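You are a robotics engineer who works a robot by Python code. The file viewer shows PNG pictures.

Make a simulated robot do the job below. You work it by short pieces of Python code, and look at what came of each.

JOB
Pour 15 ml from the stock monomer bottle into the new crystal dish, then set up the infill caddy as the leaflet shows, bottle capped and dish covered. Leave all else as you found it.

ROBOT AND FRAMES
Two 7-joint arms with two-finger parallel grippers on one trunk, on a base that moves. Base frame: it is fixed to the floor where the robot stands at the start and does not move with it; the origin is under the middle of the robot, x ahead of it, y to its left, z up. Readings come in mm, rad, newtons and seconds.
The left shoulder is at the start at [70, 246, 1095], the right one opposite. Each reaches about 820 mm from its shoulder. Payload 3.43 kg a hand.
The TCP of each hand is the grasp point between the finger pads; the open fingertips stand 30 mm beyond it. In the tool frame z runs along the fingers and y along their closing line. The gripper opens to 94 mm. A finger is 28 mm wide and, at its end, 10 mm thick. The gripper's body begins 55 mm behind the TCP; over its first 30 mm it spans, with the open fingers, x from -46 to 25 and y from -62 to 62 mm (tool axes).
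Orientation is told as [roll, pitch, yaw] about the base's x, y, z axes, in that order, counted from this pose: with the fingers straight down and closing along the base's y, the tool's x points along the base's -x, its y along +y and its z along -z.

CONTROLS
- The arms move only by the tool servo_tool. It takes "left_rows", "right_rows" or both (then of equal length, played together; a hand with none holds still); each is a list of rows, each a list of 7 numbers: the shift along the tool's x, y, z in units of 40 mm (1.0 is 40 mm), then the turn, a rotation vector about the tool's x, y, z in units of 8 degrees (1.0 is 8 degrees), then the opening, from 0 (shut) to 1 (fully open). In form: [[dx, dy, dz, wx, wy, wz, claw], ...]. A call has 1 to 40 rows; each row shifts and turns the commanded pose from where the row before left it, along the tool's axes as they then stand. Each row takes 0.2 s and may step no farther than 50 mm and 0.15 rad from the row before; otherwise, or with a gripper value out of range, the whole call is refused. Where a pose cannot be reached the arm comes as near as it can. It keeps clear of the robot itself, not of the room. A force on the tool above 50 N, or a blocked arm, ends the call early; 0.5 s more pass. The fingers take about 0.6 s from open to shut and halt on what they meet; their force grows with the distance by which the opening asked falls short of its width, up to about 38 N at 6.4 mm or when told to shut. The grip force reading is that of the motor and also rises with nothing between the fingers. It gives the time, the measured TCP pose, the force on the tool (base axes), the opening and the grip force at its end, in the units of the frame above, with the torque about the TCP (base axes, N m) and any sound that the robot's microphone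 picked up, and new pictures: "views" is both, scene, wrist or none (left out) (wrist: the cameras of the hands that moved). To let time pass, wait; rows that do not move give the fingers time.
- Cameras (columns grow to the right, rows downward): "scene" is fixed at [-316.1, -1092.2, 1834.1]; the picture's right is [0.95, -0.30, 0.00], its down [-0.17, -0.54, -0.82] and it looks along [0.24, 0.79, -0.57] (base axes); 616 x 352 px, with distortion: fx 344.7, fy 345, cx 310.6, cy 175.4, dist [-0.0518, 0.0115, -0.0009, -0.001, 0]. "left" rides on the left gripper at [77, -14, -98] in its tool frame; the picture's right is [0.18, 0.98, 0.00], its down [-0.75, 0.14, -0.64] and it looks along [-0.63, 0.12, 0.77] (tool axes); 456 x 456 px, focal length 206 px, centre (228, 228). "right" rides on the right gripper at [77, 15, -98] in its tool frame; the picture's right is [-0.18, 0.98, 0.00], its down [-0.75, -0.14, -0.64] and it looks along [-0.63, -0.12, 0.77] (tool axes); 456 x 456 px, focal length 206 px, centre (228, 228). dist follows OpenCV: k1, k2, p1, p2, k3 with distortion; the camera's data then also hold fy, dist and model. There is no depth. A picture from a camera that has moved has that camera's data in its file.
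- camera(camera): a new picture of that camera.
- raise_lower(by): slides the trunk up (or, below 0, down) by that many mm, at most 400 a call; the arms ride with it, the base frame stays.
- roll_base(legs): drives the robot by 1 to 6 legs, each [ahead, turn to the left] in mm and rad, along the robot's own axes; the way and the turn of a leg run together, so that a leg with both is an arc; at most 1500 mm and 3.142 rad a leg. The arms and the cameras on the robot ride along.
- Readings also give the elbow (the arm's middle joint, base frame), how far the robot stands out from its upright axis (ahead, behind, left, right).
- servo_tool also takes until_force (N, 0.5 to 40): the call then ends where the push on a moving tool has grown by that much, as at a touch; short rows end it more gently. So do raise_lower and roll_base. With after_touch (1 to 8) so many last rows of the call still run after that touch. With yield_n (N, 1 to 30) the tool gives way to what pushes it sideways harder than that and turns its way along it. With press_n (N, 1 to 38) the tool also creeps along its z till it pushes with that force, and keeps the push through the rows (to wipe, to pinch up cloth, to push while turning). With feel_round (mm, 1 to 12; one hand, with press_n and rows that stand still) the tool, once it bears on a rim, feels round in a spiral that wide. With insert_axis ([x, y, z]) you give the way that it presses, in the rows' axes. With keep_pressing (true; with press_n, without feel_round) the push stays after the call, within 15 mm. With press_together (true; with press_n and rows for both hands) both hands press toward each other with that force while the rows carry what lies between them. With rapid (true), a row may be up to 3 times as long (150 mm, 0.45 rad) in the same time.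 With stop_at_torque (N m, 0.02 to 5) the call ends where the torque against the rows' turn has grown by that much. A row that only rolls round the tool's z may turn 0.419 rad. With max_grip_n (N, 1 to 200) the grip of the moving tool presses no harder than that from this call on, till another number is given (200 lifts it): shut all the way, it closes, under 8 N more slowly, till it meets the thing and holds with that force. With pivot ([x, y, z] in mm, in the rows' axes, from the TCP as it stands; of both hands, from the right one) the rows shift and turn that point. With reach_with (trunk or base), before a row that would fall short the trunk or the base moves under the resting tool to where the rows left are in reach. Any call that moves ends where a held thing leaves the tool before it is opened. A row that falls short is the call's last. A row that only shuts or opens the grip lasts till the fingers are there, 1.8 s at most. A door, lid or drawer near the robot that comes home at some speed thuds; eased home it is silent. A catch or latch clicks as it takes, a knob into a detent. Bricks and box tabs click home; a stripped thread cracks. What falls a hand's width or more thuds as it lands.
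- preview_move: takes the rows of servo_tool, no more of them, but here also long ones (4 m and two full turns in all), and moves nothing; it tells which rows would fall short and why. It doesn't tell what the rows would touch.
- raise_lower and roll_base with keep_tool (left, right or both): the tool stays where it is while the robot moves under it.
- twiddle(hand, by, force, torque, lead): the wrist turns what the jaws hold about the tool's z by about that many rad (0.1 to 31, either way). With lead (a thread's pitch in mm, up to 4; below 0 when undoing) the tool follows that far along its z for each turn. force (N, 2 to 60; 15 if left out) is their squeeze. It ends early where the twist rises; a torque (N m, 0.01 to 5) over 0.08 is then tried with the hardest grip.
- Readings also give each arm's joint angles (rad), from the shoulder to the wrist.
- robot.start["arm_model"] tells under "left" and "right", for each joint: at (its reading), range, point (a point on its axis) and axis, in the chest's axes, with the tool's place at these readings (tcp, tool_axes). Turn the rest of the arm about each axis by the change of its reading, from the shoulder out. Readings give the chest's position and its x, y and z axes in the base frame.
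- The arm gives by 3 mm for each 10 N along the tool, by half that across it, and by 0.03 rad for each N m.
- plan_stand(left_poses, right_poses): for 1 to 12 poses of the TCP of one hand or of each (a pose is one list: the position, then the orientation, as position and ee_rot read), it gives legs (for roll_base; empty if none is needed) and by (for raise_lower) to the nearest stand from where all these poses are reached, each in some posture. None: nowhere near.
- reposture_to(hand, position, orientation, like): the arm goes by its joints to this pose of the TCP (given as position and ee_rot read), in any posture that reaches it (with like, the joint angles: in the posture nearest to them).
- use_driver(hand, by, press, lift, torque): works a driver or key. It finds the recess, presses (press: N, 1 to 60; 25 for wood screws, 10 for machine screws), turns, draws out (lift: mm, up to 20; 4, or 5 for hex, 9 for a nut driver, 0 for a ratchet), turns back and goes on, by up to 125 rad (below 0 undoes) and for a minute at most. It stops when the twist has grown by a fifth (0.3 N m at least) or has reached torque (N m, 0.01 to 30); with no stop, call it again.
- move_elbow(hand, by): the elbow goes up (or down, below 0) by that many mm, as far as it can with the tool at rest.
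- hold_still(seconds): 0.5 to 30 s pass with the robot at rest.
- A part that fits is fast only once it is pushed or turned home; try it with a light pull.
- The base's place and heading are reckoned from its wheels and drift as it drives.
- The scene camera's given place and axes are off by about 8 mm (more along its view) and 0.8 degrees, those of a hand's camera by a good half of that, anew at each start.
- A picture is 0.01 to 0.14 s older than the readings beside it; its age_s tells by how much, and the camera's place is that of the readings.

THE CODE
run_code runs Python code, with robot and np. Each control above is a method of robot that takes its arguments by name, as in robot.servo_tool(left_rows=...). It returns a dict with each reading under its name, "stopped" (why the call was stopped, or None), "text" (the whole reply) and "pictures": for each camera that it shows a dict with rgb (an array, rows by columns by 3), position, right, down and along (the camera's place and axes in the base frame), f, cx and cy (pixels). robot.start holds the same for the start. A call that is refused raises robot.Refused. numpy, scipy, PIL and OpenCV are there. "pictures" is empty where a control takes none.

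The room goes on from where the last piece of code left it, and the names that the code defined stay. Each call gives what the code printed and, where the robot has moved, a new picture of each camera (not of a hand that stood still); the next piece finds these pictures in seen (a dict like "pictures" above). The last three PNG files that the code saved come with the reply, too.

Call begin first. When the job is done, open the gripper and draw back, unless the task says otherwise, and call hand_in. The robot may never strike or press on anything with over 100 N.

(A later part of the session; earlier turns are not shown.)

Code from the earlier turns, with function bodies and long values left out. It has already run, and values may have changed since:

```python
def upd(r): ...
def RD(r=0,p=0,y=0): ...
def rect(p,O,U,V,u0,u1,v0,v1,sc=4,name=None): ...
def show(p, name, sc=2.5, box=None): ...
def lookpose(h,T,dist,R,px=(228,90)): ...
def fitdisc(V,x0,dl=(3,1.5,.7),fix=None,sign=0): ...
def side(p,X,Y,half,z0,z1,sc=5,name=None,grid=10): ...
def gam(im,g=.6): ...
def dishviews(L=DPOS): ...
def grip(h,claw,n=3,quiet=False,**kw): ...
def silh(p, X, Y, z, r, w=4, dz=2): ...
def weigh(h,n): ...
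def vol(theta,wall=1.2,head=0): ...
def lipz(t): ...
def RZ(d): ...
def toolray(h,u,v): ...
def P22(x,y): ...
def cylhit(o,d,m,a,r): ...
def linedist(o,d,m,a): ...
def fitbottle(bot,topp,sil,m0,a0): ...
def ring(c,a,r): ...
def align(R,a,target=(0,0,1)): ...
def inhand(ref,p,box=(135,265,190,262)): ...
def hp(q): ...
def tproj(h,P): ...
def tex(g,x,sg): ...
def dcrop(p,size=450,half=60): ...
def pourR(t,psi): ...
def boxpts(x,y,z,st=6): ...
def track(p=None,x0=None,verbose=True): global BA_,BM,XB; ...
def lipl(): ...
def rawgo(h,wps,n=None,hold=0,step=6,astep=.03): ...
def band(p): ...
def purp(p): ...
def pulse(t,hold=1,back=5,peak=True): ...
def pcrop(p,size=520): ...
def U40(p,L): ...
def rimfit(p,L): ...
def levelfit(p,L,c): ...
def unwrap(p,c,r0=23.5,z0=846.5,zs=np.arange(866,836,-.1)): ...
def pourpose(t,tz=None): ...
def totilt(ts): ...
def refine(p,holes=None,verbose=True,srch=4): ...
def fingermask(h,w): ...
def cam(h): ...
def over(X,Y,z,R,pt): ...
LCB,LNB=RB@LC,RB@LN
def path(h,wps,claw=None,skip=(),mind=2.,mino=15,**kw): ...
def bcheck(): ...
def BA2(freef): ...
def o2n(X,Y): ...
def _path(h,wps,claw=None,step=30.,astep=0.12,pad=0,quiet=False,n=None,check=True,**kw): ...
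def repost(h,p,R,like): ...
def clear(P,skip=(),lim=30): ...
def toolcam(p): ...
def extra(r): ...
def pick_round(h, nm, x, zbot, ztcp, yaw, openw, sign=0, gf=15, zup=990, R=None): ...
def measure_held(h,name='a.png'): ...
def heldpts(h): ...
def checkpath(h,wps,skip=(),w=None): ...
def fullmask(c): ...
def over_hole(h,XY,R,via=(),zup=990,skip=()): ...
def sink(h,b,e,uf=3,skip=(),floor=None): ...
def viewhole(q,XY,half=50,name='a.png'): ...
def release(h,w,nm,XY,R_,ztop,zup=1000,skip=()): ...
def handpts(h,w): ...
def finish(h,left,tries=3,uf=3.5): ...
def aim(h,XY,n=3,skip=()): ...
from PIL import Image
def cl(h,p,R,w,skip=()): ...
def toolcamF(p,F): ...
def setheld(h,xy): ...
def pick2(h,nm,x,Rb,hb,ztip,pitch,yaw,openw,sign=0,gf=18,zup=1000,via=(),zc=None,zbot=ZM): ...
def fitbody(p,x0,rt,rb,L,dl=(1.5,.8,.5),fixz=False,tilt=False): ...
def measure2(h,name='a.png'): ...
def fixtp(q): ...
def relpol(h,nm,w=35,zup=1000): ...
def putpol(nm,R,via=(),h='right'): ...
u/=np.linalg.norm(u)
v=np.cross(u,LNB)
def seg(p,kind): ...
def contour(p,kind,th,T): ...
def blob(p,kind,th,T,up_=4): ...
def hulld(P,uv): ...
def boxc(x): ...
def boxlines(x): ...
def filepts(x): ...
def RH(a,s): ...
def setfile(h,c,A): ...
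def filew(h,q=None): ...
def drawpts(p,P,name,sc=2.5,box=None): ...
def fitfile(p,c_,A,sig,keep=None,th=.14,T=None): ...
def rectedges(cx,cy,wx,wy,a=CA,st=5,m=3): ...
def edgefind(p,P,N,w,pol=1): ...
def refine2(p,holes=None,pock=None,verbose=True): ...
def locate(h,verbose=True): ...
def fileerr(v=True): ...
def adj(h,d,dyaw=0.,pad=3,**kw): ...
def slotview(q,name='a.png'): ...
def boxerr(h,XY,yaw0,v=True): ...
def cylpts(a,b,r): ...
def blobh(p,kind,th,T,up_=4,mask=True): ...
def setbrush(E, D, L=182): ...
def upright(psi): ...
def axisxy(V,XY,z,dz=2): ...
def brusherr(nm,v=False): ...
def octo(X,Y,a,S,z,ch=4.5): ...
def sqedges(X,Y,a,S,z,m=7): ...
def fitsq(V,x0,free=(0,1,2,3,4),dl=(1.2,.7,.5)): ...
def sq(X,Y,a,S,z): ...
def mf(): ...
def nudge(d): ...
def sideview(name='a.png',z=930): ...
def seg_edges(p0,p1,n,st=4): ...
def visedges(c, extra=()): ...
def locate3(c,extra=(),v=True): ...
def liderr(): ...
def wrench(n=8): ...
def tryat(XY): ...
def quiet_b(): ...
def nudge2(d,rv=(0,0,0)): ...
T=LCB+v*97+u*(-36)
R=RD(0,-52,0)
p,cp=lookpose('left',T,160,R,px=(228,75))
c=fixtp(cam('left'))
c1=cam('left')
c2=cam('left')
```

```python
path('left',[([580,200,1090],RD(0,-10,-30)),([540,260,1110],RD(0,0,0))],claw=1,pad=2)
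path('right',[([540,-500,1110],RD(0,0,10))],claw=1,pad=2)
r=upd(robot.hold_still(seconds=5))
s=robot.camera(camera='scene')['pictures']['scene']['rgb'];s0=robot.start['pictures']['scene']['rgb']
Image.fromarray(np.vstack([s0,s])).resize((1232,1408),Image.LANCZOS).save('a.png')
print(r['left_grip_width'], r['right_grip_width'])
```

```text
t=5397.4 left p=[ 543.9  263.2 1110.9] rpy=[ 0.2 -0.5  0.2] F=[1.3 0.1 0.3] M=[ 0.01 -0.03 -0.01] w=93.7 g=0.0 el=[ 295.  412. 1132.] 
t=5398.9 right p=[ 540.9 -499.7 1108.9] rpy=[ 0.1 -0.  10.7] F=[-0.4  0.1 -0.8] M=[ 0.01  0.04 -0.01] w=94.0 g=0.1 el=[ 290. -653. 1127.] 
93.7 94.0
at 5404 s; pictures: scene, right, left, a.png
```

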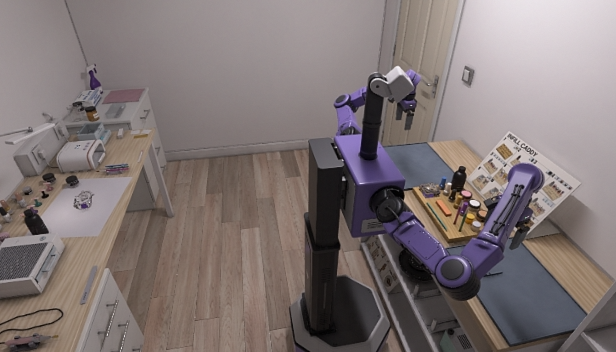

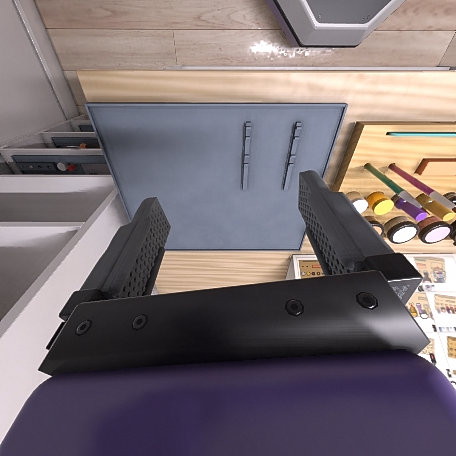

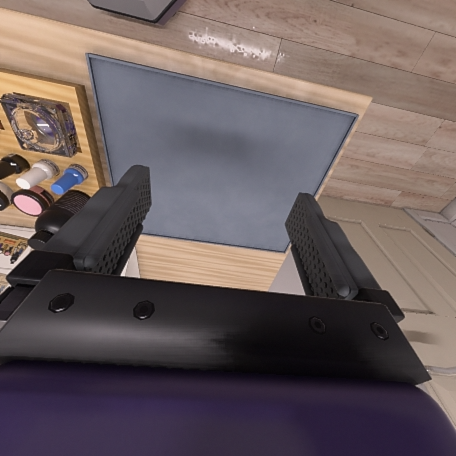

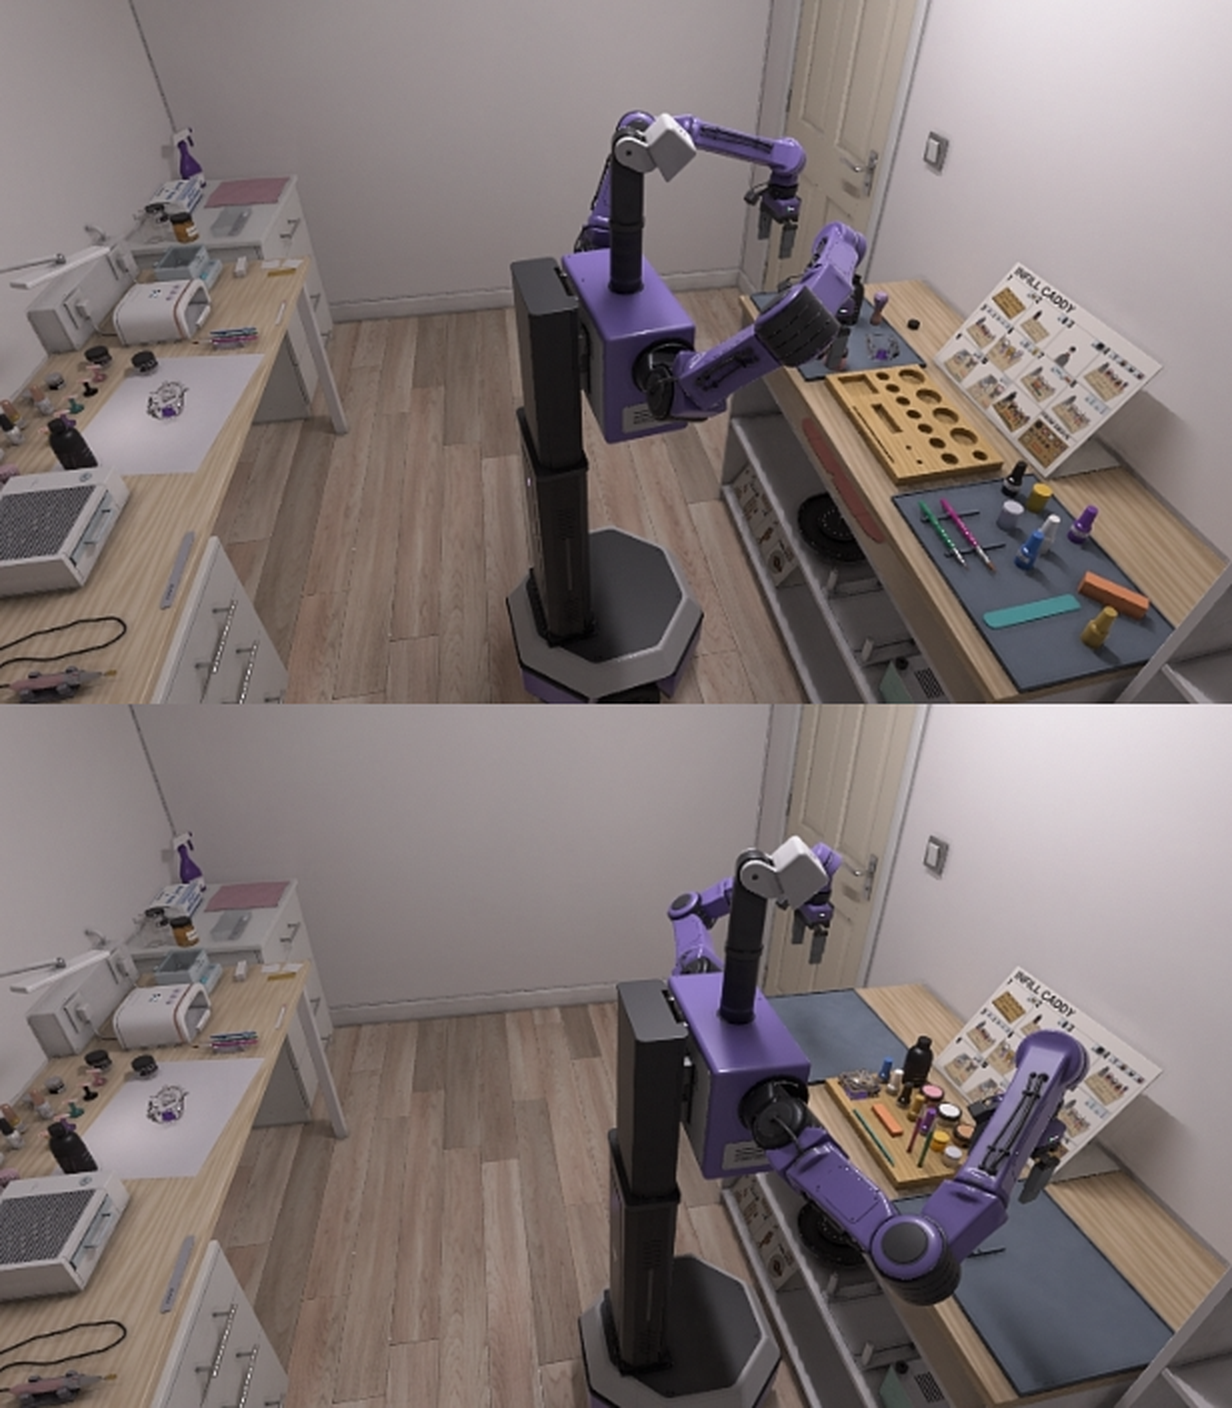

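Request:
hand_in()

```text
Handed in.
```

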